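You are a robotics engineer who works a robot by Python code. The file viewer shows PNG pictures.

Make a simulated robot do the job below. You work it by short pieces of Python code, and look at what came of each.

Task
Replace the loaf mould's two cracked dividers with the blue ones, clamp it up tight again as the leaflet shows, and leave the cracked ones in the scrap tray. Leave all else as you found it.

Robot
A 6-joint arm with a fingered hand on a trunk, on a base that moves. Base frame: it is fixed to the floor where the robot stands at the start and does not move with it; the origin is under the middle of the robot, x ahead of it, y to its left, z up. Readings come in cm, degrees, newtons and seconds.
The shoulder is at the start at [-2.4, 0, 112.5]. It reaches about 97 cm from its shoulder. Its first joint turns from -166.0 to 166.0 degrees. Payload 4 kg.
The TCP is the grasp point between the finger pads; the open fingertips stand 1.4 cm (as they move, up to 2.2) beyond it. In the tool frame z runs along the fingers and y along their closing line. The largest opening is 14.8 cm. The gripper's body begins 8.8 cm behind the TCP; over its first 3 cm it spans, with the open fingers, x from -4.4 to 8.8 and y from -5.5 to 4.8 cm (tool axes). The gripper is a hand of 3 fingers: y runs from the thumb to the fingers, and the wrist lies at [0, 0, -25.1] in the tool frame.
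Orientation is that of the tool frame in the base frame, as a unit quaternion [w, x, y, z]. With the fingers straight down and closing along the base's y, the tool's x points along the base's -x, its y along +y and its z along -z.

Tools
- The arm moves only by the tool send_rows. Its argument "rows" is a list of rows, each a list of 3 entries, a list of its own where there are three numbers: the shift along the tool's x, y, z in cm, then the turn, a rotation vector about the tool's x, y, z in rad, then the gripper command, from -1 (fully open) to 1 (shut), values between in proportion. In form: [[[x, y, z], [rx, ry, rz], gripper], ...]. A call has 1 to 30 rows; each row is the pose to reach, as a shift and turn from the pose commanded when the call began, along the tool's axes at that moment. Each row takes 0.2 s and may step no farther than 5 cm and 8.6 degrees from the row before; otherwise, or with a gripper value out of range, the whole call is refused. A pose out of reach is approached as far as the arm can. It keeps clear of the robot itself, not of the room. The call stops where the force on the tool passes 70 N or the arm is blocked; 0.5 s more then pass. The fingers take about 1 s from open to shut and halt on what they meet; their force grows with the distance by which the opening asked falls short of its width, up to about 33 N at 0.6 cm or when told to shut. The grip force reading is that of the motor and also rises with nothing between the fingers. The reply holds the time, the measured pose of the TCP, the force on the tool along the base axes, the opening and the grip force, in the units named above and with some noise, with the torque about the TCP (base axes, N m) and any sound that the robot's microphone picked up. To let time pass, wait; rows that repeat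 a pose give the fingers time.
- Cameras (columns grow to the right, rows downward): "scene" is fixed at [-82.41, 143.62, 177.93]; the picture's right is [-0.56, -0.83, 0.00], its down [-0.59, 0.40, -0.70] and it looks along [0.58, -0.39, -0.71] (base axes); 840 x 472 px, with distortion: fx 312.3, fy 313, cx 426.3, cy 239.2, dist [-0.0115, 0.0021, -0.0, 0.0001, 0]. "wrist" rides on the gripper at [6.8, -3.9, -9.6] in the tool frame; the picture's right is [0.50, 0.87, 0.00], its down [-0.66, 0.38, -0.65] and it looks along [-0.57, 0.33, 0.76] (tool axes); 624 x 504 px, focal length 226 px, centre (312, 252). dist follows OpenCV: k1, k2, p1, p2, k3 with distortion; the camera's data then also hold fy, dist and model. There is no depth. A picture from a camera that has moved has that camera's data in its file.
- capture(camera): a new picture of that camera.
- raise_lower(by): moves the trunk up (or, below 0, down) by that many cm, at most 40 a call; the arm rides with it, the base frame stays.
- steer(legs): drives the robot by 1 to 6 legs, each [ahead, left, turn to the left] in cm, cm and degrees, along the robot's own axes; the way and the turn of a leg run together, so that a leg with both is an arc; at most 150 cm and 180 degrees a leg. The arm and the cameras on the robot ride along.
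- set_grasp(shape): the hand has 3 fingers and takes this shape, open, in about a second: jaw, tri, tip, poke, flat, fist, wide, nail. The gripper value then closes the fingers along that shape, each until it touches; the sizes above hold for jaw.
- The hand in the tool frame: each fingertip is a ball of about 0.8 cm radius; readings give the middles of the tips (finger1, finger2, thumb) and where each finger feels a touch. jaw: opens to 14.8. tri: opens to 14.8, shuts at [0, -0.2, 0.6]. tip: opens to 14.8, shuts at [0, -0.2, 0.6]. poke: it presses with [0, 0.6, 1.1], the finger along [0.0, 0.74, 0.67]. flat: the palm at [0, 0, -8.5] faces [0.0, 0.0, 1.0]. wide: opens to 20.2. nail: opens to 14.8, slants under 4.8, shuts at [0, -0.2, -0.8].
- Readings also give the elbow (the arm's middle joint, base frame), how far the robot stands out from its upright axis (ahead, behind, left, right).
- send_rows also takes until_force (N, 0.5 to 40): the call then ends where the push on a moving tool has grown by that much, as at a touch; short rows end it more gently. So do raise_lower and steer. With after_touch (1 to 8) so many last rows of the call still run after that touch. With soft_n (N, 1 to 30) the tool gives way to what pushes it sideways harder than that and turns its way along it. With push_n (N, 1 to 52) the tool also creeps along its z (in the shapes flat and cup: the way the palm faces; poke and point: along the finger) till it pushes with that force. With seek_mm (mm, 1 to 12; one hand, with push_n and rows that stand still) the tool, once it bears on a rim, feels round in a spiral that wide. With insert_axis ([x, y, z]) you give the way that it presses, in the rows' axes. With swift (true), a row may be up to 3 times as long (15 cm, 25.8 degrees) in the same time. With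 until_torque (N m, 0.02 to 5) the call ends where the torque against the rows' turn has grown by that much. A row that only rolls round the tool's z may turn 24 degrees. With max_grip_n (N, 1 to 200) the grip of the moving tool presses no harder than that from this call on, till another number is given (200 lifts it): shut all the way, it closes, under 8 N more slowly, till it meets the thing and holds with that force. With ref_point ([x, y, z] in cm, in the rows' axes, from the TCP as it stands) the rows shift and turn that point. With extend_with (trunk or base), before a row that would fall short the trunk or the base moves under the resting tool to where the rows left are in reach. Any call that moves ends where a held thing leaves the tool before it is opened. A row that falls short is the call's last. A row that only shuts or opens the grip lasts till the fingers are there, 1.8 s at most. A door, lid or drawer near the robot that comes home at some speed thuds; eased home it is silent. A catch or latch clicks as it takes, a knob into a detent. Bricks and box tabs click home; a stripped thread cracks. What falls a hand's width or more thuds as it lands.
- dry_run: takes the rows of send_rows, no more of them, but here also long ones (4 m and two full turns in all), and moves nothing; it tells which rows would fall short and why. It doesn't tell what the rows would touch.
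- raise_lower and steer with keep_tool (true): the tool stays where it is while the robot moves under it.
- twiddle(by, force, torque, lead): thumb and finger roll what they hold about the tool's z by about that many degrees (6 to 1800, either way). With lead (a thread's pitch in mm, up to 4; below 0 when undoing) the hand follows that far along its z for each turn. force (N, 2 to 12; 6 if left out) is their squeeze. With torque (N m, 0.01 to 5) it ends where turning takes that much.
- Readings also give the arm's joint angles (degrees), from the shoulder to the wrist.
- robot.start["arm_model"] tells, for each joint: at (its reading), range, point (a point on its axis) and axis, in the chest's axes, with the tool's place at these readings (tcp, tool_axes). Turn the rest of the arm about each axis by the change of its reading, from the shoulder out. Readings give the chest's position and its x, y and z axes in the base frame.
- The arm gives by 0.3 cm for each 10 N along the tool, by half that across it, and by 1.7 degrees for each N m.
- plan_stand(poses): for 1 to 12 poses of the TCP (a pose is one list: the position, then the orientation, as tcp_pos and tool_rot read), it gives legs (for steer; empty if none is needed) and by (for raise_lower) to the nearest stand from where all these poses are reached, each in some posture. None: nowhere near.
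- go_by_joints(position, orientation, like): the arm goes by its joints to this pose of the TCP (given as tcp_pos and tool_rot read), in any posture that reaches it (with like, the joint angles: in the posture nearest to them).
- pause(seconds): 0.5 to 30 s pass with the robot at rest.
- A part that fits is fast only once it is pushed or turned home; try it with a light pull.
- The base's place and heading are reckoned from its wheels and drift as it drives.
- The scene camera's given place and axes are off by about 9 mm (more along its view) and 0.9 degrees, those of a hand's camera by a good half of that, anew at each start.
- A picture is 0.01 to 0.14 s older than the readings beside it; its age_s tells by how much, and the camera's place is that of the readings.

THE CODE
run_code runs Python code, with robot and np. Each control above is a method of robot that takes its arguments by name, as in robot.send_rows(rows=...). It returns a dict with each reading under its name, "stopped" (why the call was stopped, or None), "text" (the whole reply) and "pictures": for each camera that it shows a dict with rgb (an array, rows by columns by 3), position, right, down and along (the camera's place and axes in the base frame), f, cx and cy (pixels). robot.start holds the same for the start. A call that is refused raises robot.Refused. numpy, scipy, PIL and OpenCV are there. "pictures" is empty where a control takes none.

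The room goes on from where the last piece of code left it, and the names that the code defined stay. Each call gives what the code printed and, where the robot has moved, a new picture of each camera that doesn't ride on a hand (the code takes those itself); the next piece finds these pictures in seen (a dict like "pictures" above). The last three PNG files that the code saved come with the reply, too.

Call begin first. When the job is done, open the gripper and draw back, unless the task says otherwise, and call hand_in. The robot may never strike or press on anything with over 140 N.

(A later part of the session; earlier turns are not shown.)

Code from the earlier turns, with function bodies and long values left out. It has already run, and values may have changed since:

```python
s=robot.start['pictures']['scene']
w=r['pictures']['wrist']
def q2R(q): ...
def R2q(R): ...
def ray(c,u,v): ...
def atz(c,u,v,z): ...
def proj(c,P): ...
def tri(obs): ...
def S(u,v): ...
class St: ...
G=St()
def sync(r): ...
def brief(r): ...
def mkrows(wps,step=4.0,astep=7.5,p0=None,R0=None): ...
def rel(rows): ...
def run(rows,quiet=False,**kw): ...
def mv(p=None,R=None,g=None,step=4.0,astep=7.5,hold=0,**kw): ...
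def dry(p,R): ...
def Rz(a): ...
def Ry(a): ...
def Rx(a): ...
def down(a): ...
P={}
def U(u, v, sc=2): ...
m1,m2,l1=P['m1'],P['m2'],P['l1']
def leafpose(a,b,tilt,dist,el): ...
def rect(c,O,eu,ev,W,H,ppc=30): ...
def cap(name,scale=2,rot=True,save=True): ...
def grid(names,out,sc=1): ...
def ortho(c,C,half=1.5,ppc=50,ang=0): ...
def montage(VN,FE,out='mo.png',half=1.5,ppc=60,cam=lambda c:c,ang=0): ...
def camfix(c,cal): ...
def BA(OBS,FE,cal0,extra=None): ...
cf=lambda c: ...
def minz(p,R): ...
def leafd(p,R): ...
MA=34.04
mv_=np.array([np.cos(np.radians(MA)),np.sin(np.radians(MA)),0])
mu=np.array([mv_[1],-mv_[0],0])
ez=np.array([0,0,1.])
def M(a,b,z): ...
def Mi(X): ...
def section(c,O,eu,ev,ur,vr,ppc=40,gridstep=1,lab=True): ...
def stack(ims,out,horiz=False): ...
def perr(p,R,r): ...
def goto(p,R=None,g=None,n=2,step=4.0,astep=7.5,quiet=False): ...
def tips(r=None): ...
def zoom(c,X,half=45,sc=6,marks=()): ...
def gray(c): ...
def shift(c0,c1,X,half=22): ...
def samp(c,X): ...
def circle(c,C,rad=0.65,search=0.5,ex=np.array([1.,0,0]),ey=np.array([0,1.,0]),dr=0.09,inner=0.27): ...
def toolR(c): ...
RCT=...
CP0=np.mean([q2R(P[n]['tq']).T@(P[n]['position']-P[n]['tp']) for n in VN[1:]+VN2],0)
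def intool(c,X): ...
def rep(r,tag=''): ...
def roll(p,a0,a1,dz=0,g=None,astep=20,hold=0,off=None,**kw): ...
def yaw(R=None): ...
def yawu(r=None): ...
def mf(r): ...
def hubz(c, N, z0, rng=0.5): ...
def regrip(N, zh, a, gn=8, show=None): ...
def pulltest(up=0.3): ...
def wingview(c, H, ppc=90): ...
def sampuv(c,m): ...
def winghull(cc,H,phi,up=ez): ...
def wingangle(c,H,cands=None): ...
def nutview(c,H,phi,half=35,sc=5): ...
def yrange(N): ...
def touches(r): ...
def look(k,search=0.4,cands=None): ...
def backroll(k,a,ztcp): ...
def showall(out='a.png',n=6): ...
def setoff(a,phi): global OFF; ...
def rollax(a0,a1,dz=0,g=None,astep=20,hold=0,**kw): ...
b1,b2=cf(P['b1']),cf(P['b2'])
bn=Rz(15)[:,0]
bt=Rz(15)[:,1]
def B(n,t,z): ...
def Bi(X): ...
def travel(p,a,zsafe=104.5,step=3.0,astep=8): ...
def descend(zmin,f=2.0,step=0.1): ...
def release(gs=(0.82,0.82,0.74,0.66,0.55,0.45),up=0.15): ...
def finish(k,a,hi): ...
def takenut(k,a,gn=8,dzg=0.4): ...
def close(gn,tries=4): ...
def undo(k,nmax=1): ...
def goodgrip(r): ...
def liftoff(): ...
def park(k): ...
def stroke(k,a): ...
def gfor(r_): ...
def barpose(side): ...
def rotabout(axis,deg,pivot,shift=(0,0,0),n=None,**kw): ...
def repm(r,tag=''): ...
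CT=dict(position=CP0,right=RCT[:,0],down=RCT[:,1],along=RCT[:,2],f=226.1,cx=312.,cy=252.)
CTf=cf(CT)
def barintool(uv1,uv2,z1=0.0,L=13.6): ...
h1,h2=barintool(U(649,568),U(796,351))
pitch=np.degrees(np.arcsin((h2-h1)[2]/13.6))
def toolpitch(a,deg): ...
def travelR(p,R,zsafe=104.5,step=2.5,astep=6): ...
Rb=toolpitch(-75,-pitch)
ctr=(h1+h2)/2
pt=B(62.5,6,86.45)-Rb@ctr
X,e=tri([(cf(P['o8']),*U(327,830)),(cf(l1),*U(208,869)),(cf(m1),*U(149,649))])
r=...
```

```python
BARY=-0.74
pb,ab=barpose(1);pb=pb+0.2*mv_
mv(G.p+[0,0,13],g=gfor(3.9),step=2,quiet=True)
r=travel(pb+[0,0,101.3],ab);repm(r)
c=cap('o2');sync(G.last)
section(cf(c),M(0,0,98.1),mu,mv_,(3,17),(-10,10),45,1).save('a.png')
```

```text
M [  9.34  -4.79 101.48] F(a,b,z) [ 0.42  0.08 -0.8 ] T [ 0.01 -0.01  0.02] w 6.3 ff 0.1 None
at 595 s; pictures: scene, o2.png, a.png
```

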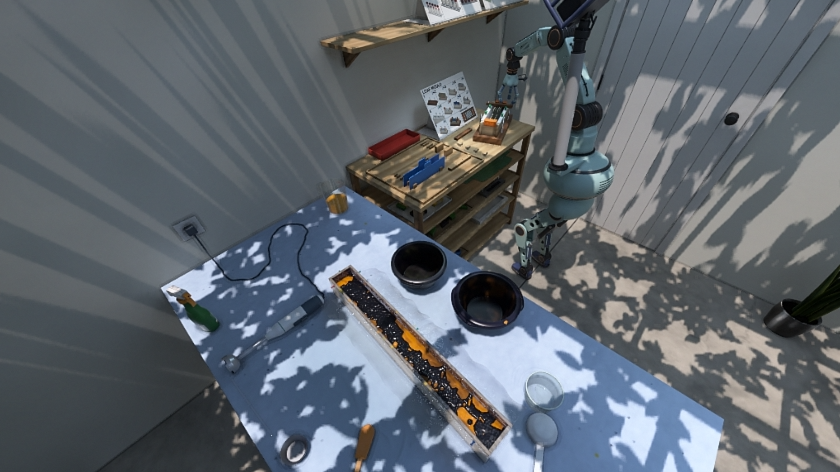

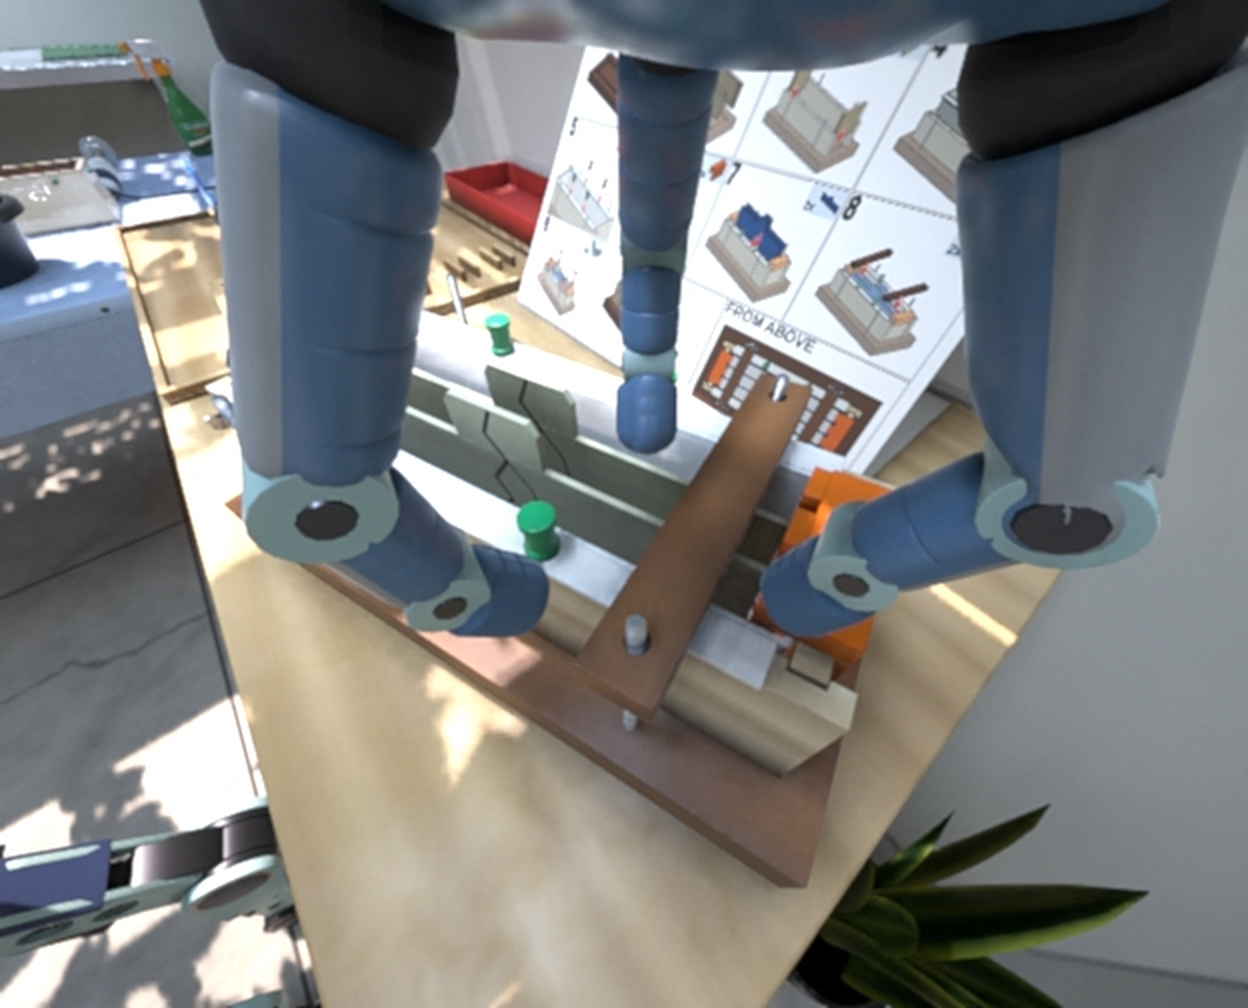

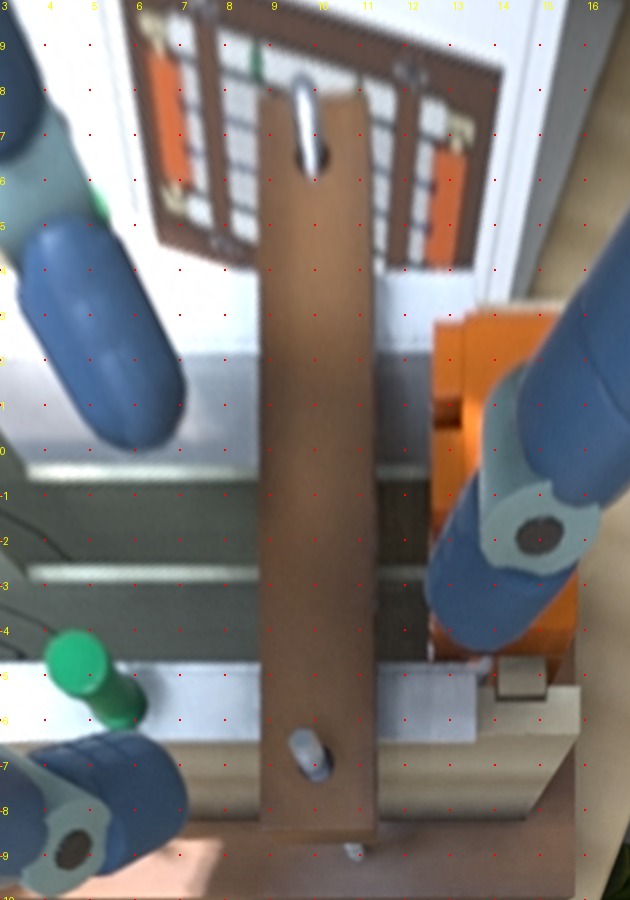

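```python
tgt=pb-mu*0.08-0.1*mv_
r=mv([tgt[0],tgt[1],99.2],down(ab),step=1,hold=1,quiet=True);sync(r)
r=mv([tgt[0],tgt[1],98.25],down(ab),step=0.2,until_force=2.5,quiet=True);repm(r,'low')
r=mv(g=1,hold=6,quiet=True,max_grip_n=11);repm(r,'grip')
r=mv(hold=3,quiet=True);repm(r,'grip')
ims=[]
for i in range(2):
    r=mv(G.p+[0,0,0.6],step=0.1,hold=2,soft_n=1,quiet=True);repm(r,'lift')
    c=cap('x',save=False);ims.append(stack([zoom(c,M(10,6.8,99),half=30,sc=6),zoom(c,M(10,-6.8,99.0),half=30,sc=6)],None))
stack(ims,'a.png',True)
```

```text
low M [ 9.19 -5.34 98.4 ] F(a,b,z) [0.67 0.27 0.  ] T [-0.    0.01 -0.01] w 6.3 ff 0.1 None  
grip M [ 9.18 -5.35 98.4 ] F(a,b,z) [ 0.12 -0.05  0.15] T [-0.04  0.01  0.  ] w 3.14 ff 10.9 [[0.82, 0.37, 0.49], [-0.87, 0.38, 0.41], [-0.03, -2.17, 0.57]]  
grip M [ 9.19 -5.34 98.4 ] F(a,b,z) [-0.12 -0.07 -0.15] T [-0.01 -0.02 -0.04] w 3.05 ff 10.7 [[0.91, 0.43, 0.59], [-0.68, 0.41, 0.35], [-0.03, -2.29, 0.51]]  
lift M [ 9.22 -5.33 98.99] F(a,b,z) [ 0.06 -0.06 -0.56] T [-0.01  0.03  0.04] w 3.05 ff 10.9 [[0.8, 0.36, 0.54], [-0.81, 0.42, 0.44], [-0.04, -2.2, 0.45]]  
lift M [ 9.15 -5.18 99.5 ] F(a,b,z) [ 0.    0.7  -0.68] T [-0.03  0.03  0.03] w 3.05 ff 11.6 [[0.77, 0.42, 0.57], [-0.85, 0.41, 0.49], [0.01, -2.25, 0.48]]
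at 606 s; pictures: scene, a.png
```

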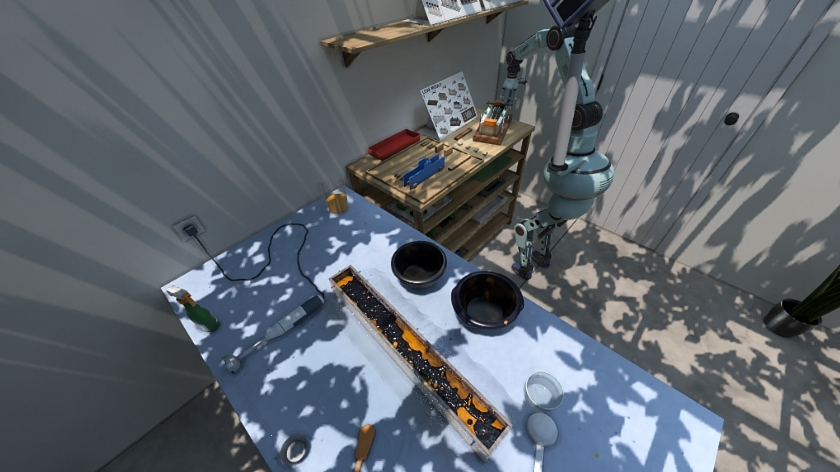

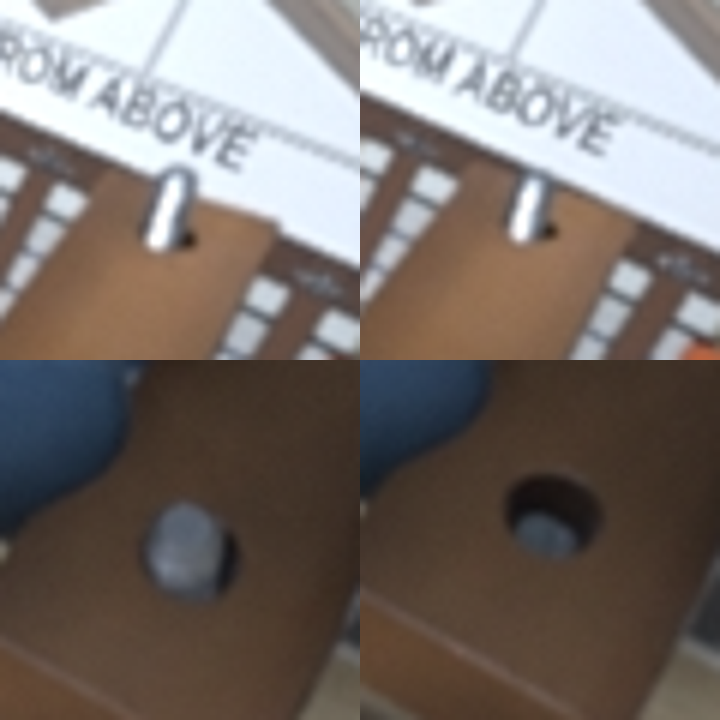

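```python
r=mv(hold=4,quiet=True,max_grip_n=28);repm(r)
ims=[]
for i in range(3):
    r=rotabout(mu,2.0,M(10,-6.8,98.6),until_force=5);repm(r)
    c=cap('x',save=False);ims.append(stack([zoom(c,M(10,6.8,99),half=30,sc=6),zoom(c,M(10,-6.8,99.0),half=30,sc=6)],None))
    if r['stopped']: break
stack(ims,'a.png',True);cap('o4');
```

```text
M [ 9.15 -5.18 99.5 ] F(a,b,z) [-0.09  1.06 -0.57] T [-0.02  0.    0.02] w 2.98 ff 28.4 [None, None, [0.04, -2.24, 0.49]]  
 M [ 9.14 -5.21 99.5 ] F(a,b,z) [-0.32  0.02 -0.54] T [-0.01  0.03  0.02] w 2.98 ff 28.0 [None, None, [0.01, -2.11, 0.49]]  
 M [ 8.99 -5.3  99.73] F(a,b,z) [-0.67  0.22 -0.76] T [-0.02  0.01 -0.01] w 2.98 ff 27.8 [None, None, [0.03, -2.0, 0.46]]  
 M [ 9.18 -5.48 99.95] F(a,b,z) [-0.03  0.22 -0.68] T [-0.04  0.04  0.04] w 2.98 ff 28.4 [None, None, [0.01, -2.07, 0.45]]
at 612 s; pictures: scene, a.png, o4.png
```

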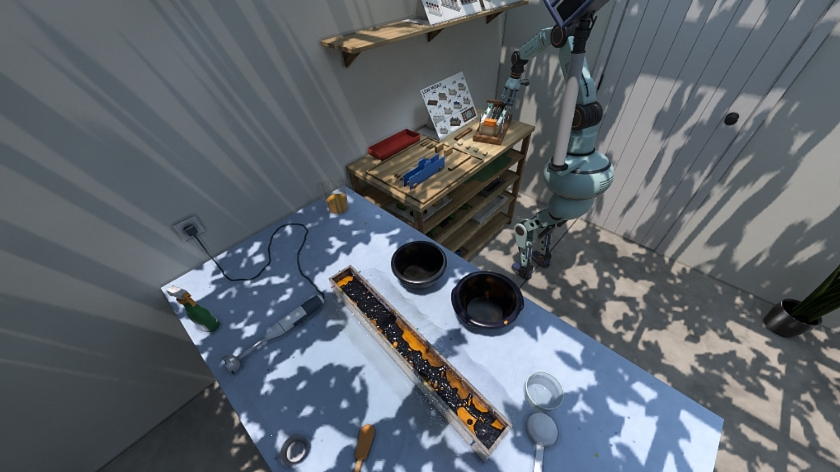

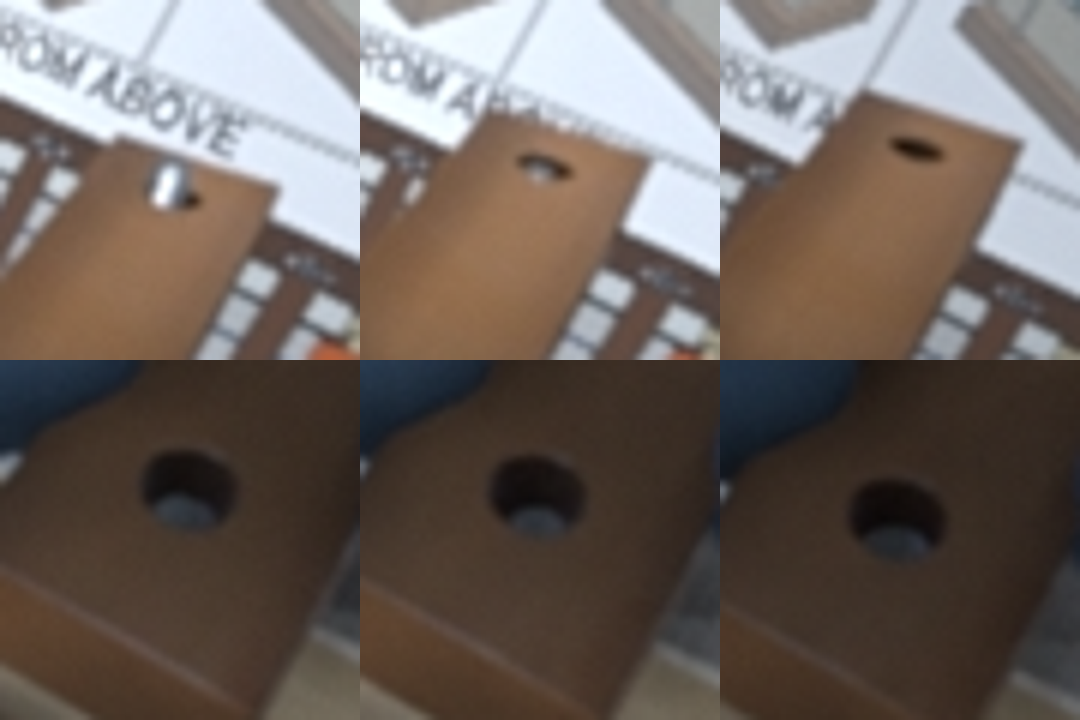

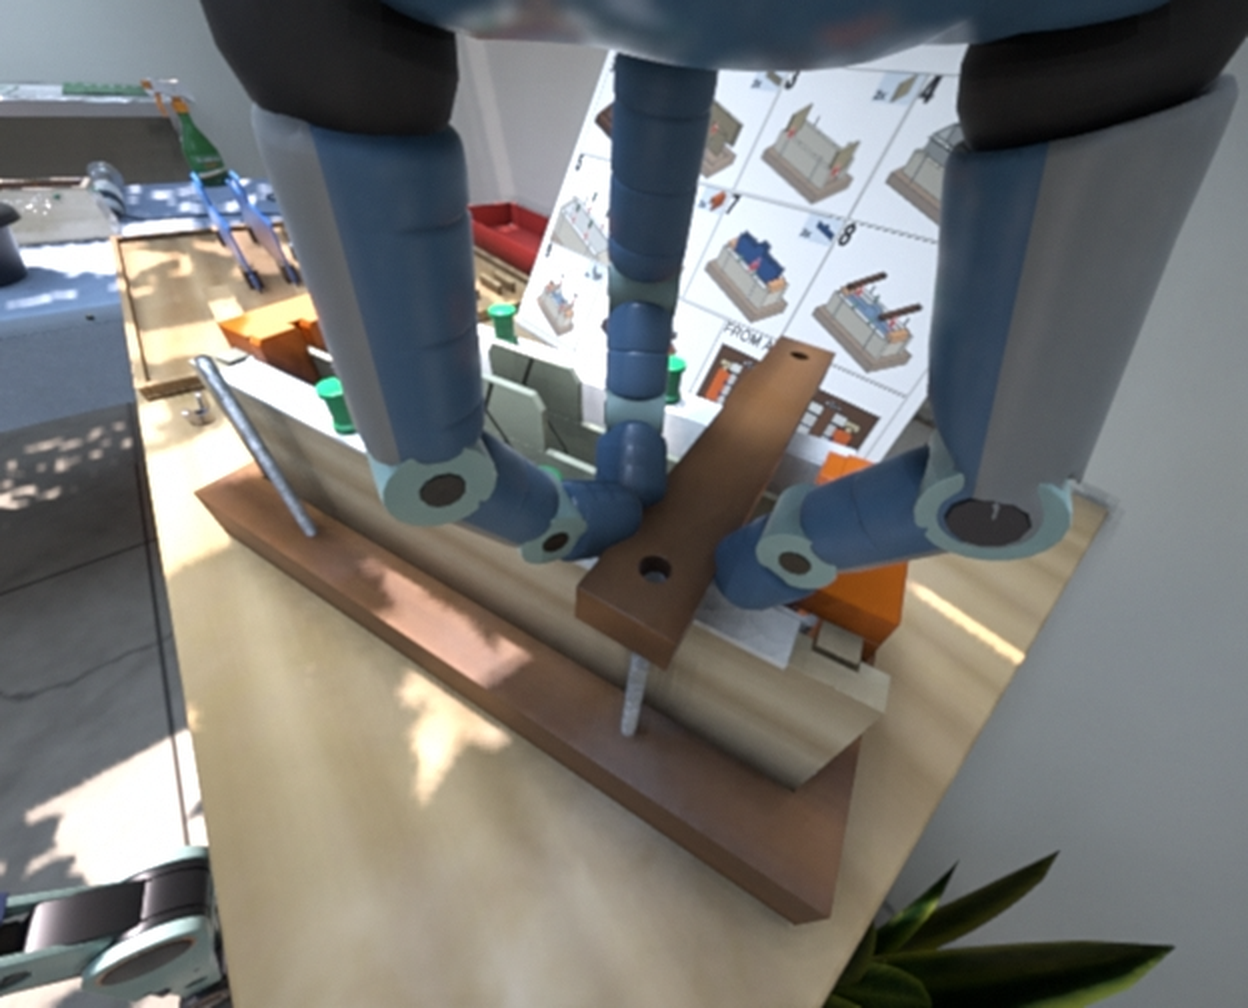

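```python
r=mv(G.p+[0,0,2.5],step=0.2,hold=2,until_force=4,quiet=True);repm(r)
if not r['stopped']:
    h1,h2=barintool(U(654,569),U(800,355),z1=0.1);print(h1,h2,'world',(G.R@(h2-h1)))
    pitch=np.degrees(np.arcsin((h2-h1)[2]/13.6));print(pitch)
    Rb=toolpitch(-75,-pitch);ctr=(h1+h2)/2
    pt=B(37.5,-21.3,86.45)-Rb@ctr;print(pt,Bi(pt))
    r=travelR(pt+[0,0,15],Rb,zsafe=105);rep(r)
    cap('o8')
```

```text
M [  9.19  -5.28 102.24] F(a,b,z) [ 0.52 -0.18  0.06] T [-0.01  0.03  0.  ] w 2.97 ff 28.3 [None, None, [-0.06, -2.11, 0.49]]  
[ 1.53 -0.82  0.1 ] [-12.    -0.97   1.42] world [11.34  7.51  0.12]
5.579357917409155
[41.23 -5.53 86.7 ] [ 38.4  -16.02  86.7 ]
 pos [41.26, -5.48, 101.78] yaw -74.9 F [0.1, 0.5, -0.4] T [0.0, -0.01, 0.02] w 2.97 ff 28.0 touch [None, None, [0.04, -2.02, 0.45]]
at 621 s; pictures: scene, o8.png
```

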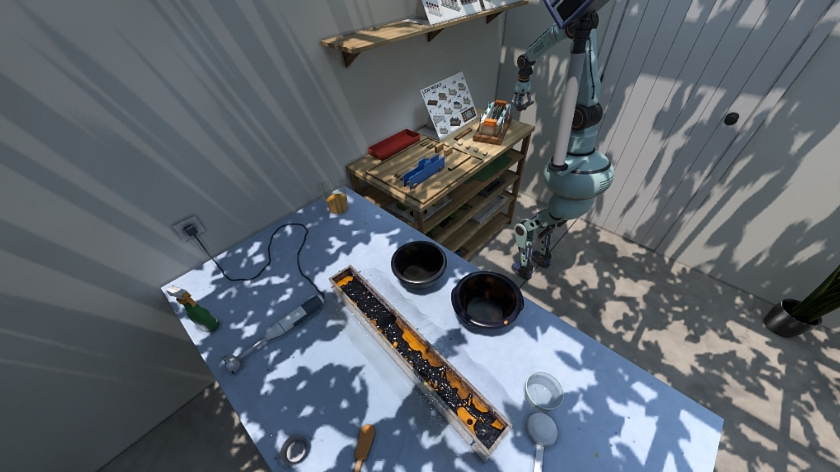

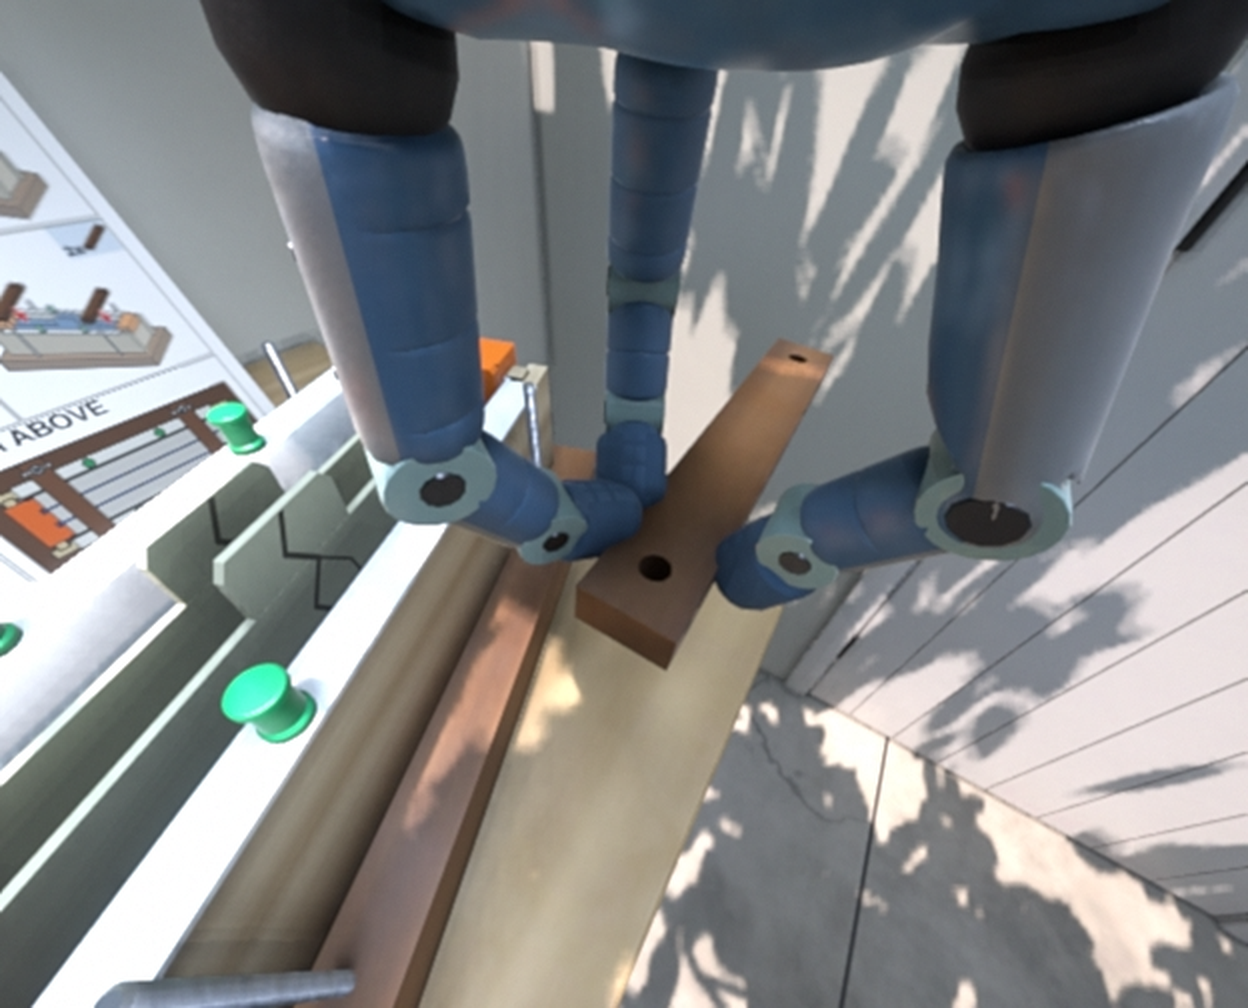

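```python
section(cf(P['o8']),ez*85,-bt,bn,(5,36),(28,50),30,2).save('a.png')
sync(G.last)
r=mv(pt+[0,0,1.2],Rb,step=0.8,until_force=3.5,quiet=True);rep(r)
if not r['stopped']:
    cap('o9')
    r=mv(pt-[0,0,0.6],Rb,step=0.1,until_force=2.5,quiet=True);rep(r)
```

```text
pos [41.3, -5.48, 87.83] yaw -75.0 F [0.3, 0.6, 0.2] T [0.02, 0.01, -0.04] w 2.97 ff 28.9 touch [None, None, [0.0, -2.11, 0.49]]  
t 630.5 pos [41.14, -5.51, 86.61] F [-0.3, 0.0, 0.1] T [-0.05, 0.03, 0.02] w 2.97 ff 27.8 stop stopped in row 15: the force on the tool changed by as much as was asked; the commanded pose now lies on the row's line, as far along as the tool got
   | touch: [-, -, [0.04, -2.05, 0.56]]
 pos [41.14, -5.51, 86.61] yaw -75.0 F [-0.3, 0.0, 0.1] T [-0.05, 0.03, 0.02] w 2.97 ff 27.8 touch [None, None, [0.04, -2.05, 0.56]] stopped in row 15: the force on the tool changed by as much as was asked; the commanded pose now lies on the row's line, as far along as the tool got
at 630 s; pictures: scene, a.png, o9.png
```

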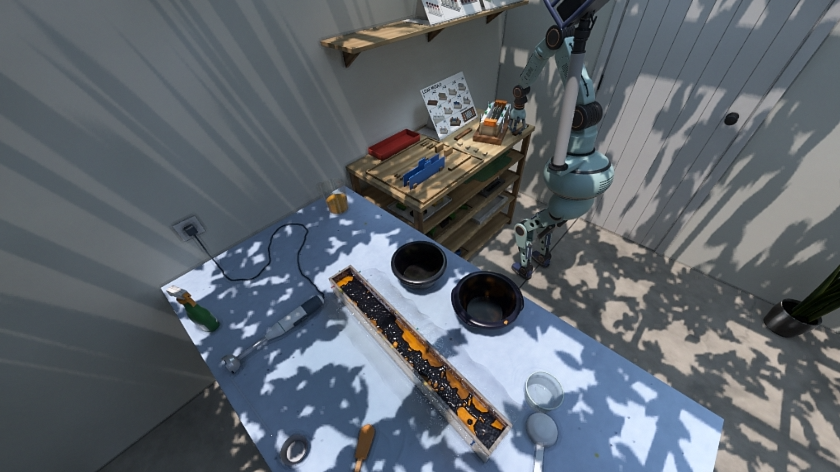

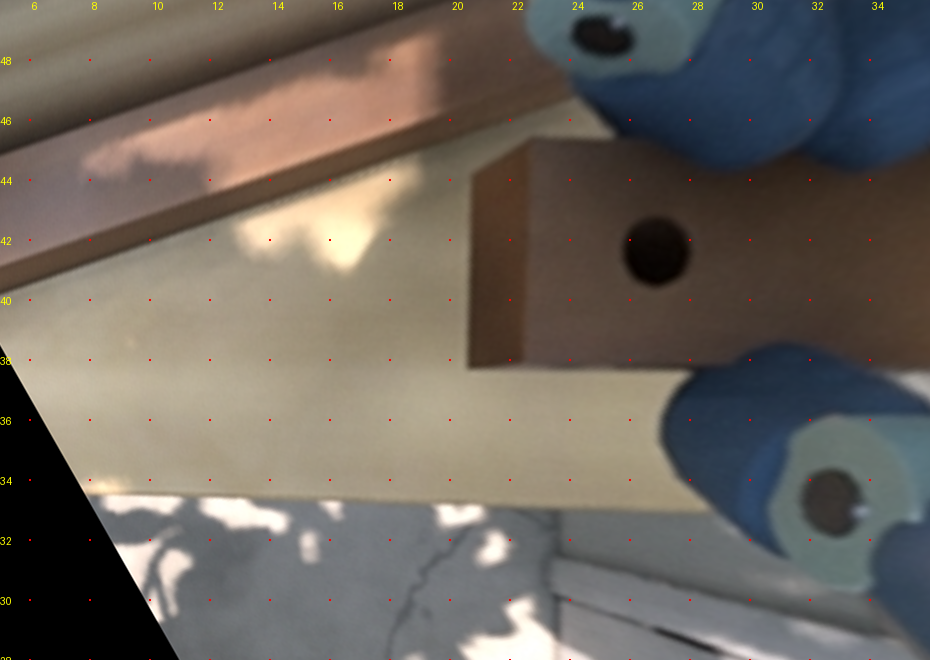

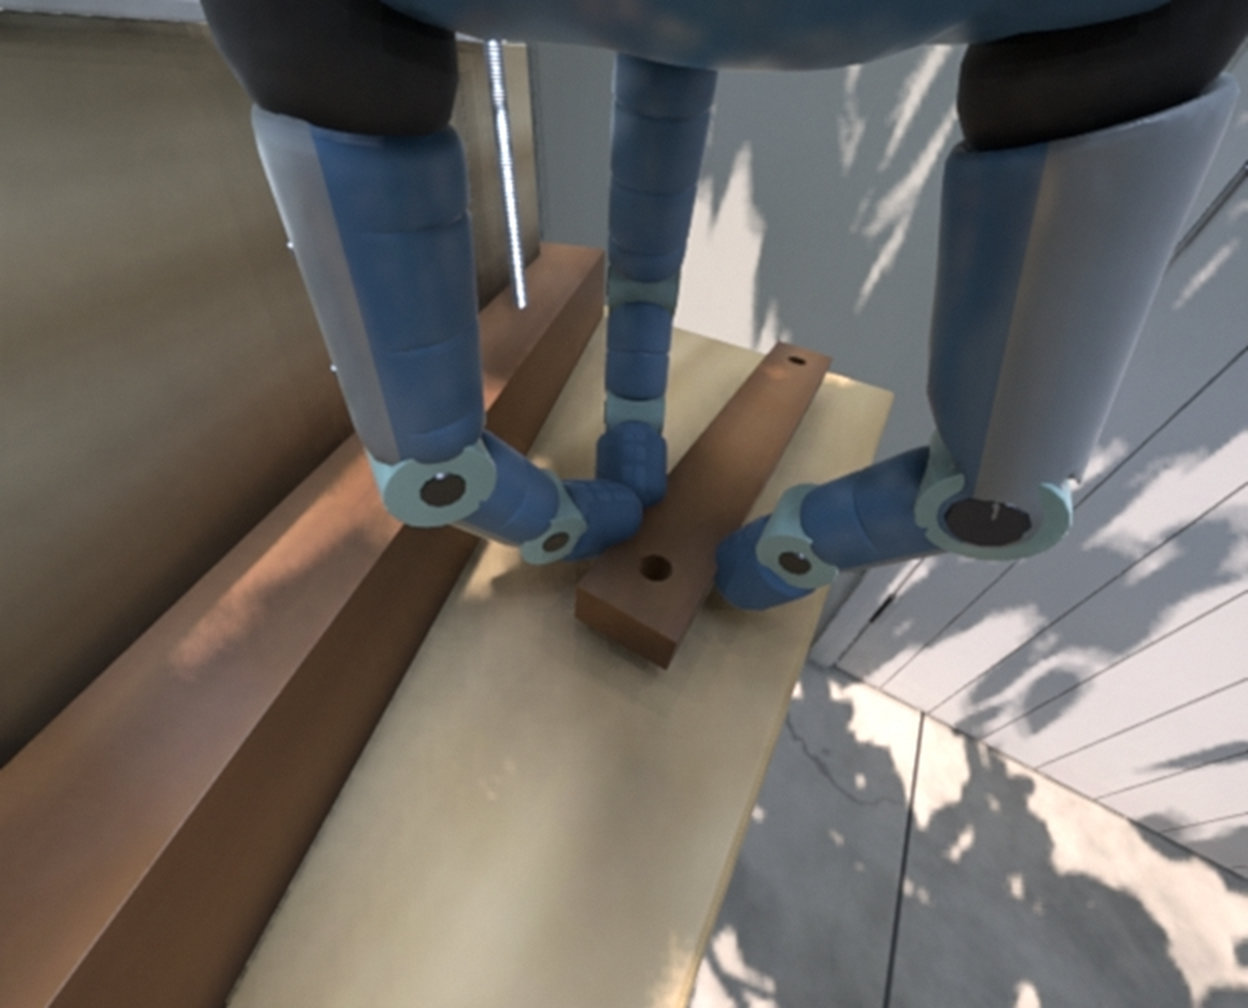

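```python
r=mv(g=gfor(2.8),hold=2,quiet=True)
r=mv(G.p+[0,0,0.3],g=gfor(3.3),hold=1,quiet=True);rep(r)
r=mv(G.p+[0,0,5],step=1,hold=1,quiet=True);rep(r);cap('o10')
r=mv(G.p+[0,0,14],step=2,hold=1,quiet=True)
mv(g=-1,quiet=True)
r=travel(M(-8,0,103.5),MA-120+0,zsafe=106);c=cap('s0',save=False)   # camera over the left comb
r=travel(M(-5,0,103.5),MA+60-360,zsafe=104) if False else None
r=travel(M(8,0,103.5),MA+60-0 if False else -260,zsafe=104) if False else None
r=travel(M(8,-1,103.5),64,zsafe=104);c=cap('s1',save=False)
stack([section(cf(P['s0']),M(0,0,97.7),mu,mv_,(-18,-8),(-5,5),70,0.5),section(cf(P['s1']),M(0,0,97.7),mu,mv_,(8,18),(-5,5),70,0.5)],'a.png',True)
grid(['s0','s1'],'g.png')
```

```text
pos [41.26, -5.46, 86.94] yaw -75.0 F [-0.7, 0.5, -0.1] T [0.04, -0.01, -0.04] w 5.18 ff 0.1 touch None  
 pos [41.16, -5.46, 92.02] yaw -75.0 F [-0.4, 0.1, 0.1] T [-0.02, 0.0, 0.0] w 5.17 ff 0.0 touch None
at 645 s; pictures: scene, o10.png, a.png, g.png
```

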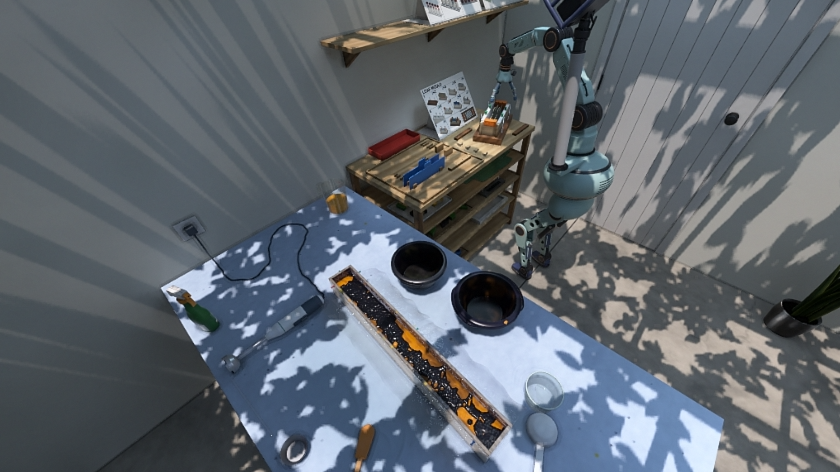

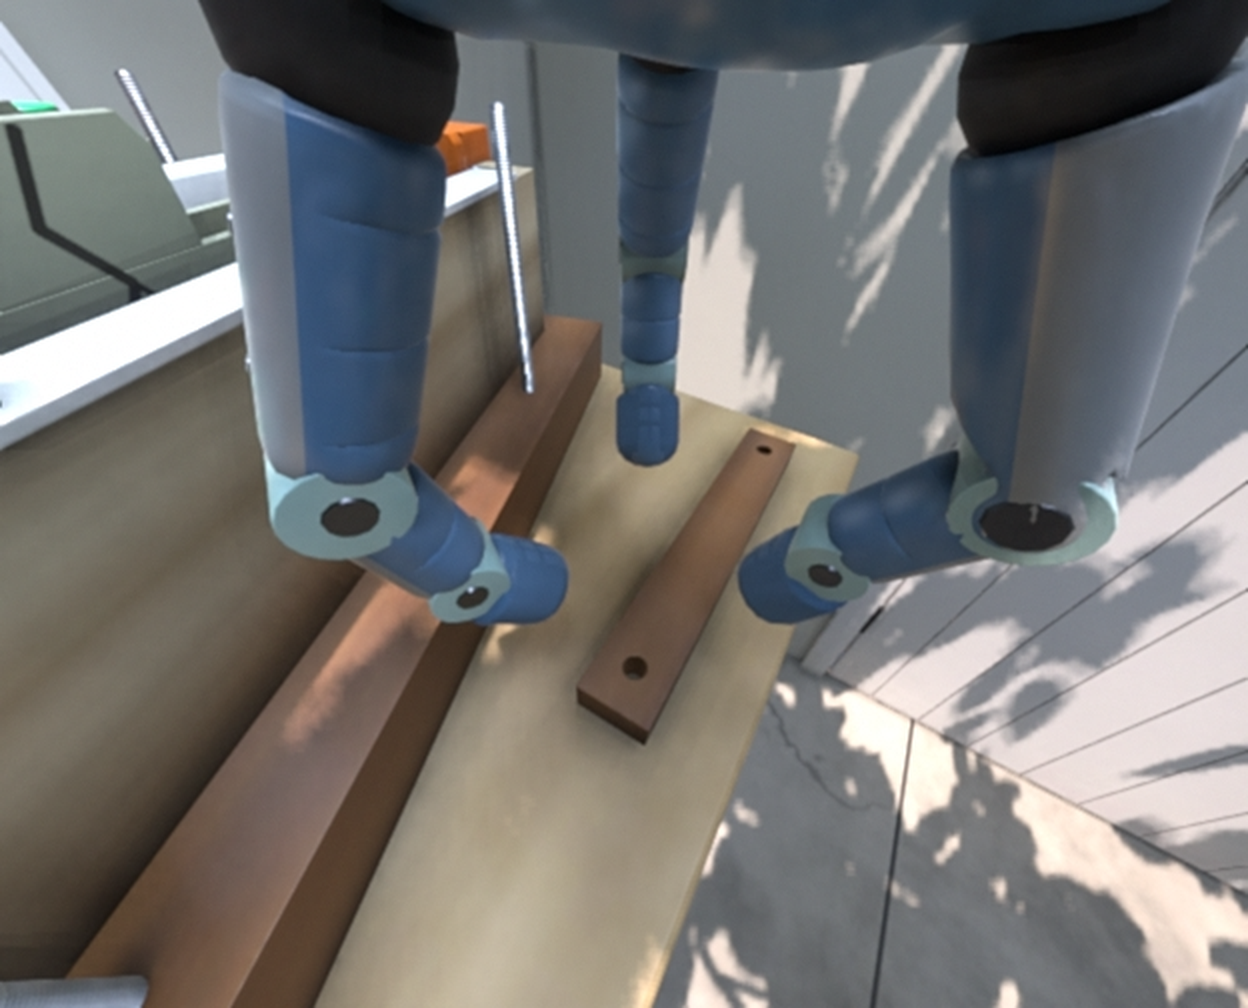

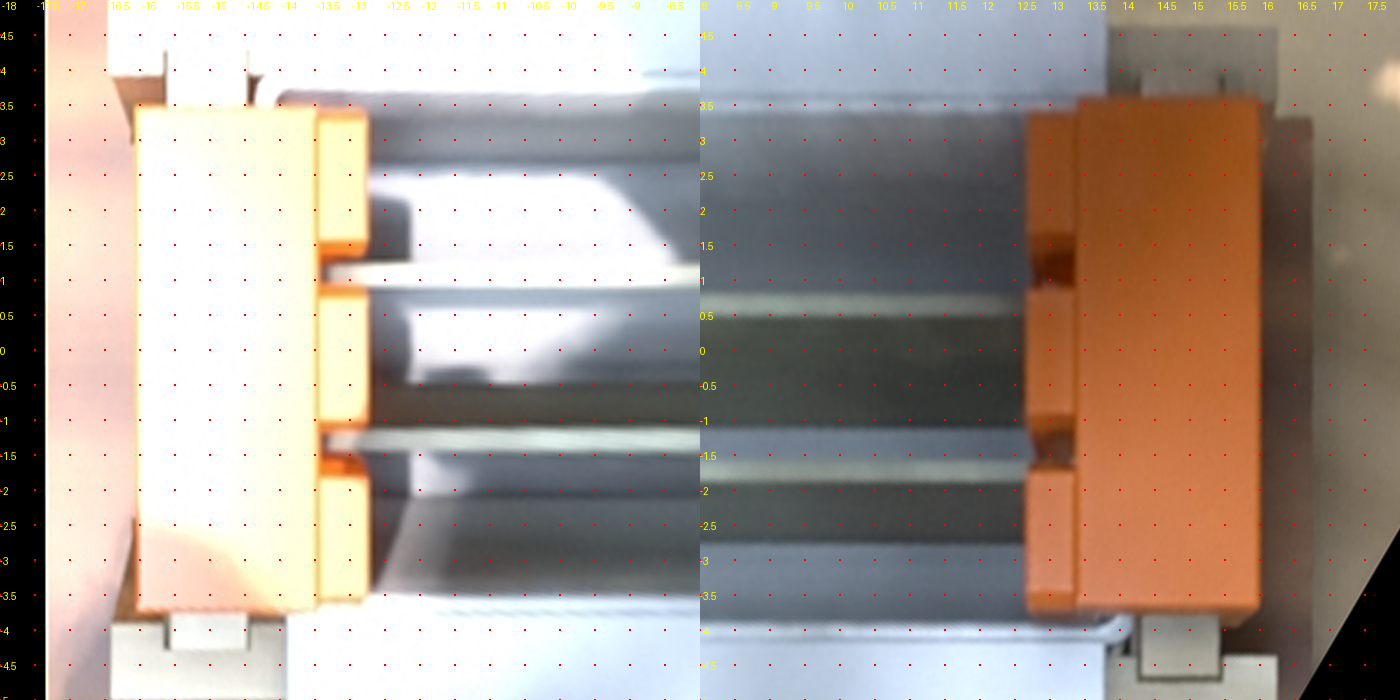

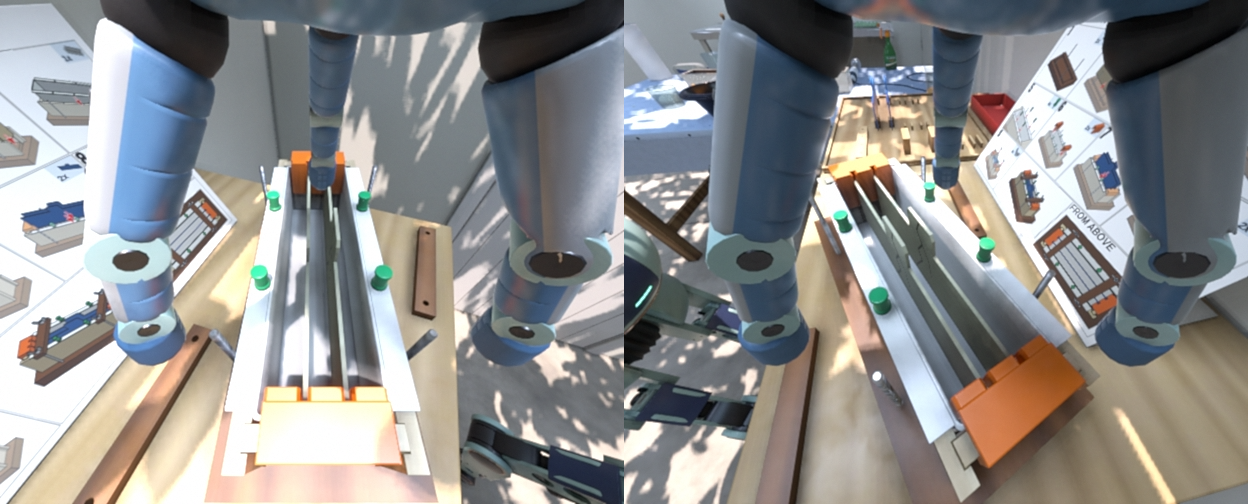

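```python
print('label',tri([(cf(P['k5']),*U(781,363)),(cf(P['k6']),*U(512,358))]),tri([(cf(P['k5']),*U(886,398)),(cf(P['k6']),*U(617,351))]))
print('foot',atz(cf(w),828/2,84/2,1),atz(cf(w),750/2,8/2,1),atz(cf(w),920/2,110/2,8))
for z in(75,85):print('blue table',z,atz(s,345,187,z),atz(s,722,418,z))
for n,a,b in [('tray far R',(592,391),(731,397)),('tray near R',(586,460),(743,464)),('blue far end',(337,718),(579,731)),('blue near end',(311,793),(571,809))]:
    X,e=tri([(b1,*U(*a)),(b2,*U(*b))]);print(n,Bi(X),e)
for uv in[(481,392),(455,456)]: print(Bi(atz(b2,*U(*uv),88.6)))
r=travel([40,5,112],-30);print(r['text'])
```

```text
label (array([ 4.08, -6.94, 85.14]), array([0.11, 0.11])) (array([ 7.46,  6.79, 87.11]), array([0.11, 0.11]))
foot [ 8.06 11.26  1.  ] [ 7.87 -8.42  1.  ] [ 3.39 27.06  8.  ]
blue table 75 [ 59.78 101.64  75.  ] [-109.84   55.81   75.  ]
blue table 85 [ 45.96 105.72  85.  ] [-107.18   64.34   85.  ]
tray far R [91.15 27.08 88.99] [0.02 0.02]
tray near R [80.09 27.28 87.99] [0.15 0.15]
blue far end [52.95 43.7  88.31] [0.01 0.01]
blue near end [48.44 44.   87.48] [0.02 0.02]
[92.32 58.57 88.6 ]
[80.67 59.07 88.6 ]
clock: 648.5
tcp_pos: [40.0, 4.99, 111.96]
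tool_rot: [0.002, 0.258, 0.966, -0.001]
contact_force: [0.7, -0.1, 0.8]
mean force: [-0.18, 0.0, -0.48]
torque: [0.0, -0.02, 0.01]
grip_width: 14.73
finger_force: 0.0
shape: tip
fingertips: [[7.08, 4.06, 0.6], [-7.07, 4.11, 0.62], [0.03, -8.19, 0.61]]
joint angles: [-7.3, 2.1, 0.0, 106.8, -1.2, 63.5, -52.4]
elbow: [7.54, 0.82, 149.13]
joints allow a turn about the tool's z of: [220.0, -120.0]
trunk travel left (down, up): [-27.6, 4.1]
robot x, y, heading: [0.22, -0.07, 0.1]
stands out: [49.1, 27.7, 33.9, 26.0]
chest position: [-5.37, -0.04, 113.01]
chest axes: [[0.9913, 0.0, -0.1313], [0.0, 1.0, 0.0001], [0.1313, -0.0001, 0.9913]]
at 648 s; pictures: scene
```

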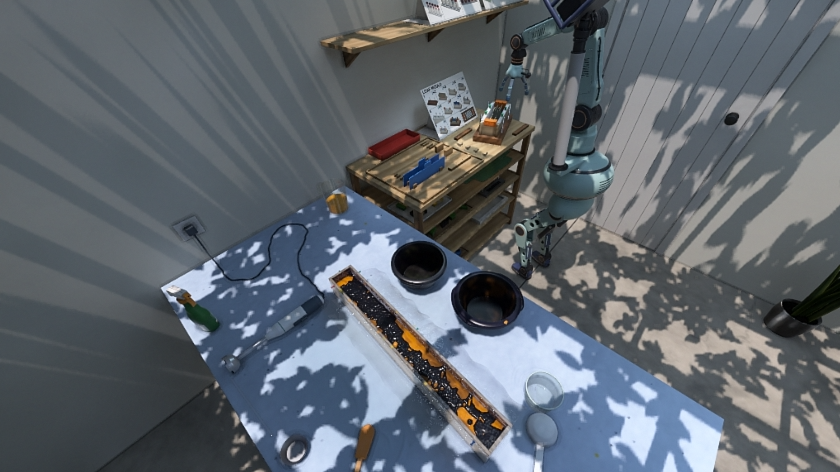

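```python
r=robot.steer(legs=[[4,23.8,0]]);sync(r);print(r['text'])
r=travel(M(0,-2,110),MA-30);cap('r1');rep(G.last)
```

```text
clock: 651.2
tcp_pos: [44.11, 28.78, 111.94]
tool_rot: [0.001, 0.254, 0.967, -0.001]
contact_force: [-0.1, 0.6, -0.1]
torque: [0.02, -0.02, 0.0]
grip_width: 14.73
finger_force: 0.0
shape: tip
fingertips: [[7.08, 4.06, 0.6], [-7.07, 4.11, 0.62], [0.03, -8.19, 0.61]]
joint angles: [-7.2, 2.1, 0.0, 106.8, -1.2, 63.5, -52.6]
elbow: [11.74, 24.12, 148.73]
trunk travel left (down, up): [-27.6, 4.1]
robot x, y, heading: [3.88, 23.39, 0.3]
stands out: [49.1, 27.7, 33.8, 26.0]
chest position: [-1.28, 23.55, 113.09]
chest axes: [[0.9914, 0.0043, -0.1311], [-0.0043, 1.0, 0.0006], [0.1311, 0.0, 0.9914]]
 pos [50.57, 1.41, 110.06] yaw 4.0 F [-0.13, -0.11, 0.12] T [0.0, 0.05, -0.02] w 14.73 ff 0.1 touch None
at 655 s; pictures: scene, r1.png
```

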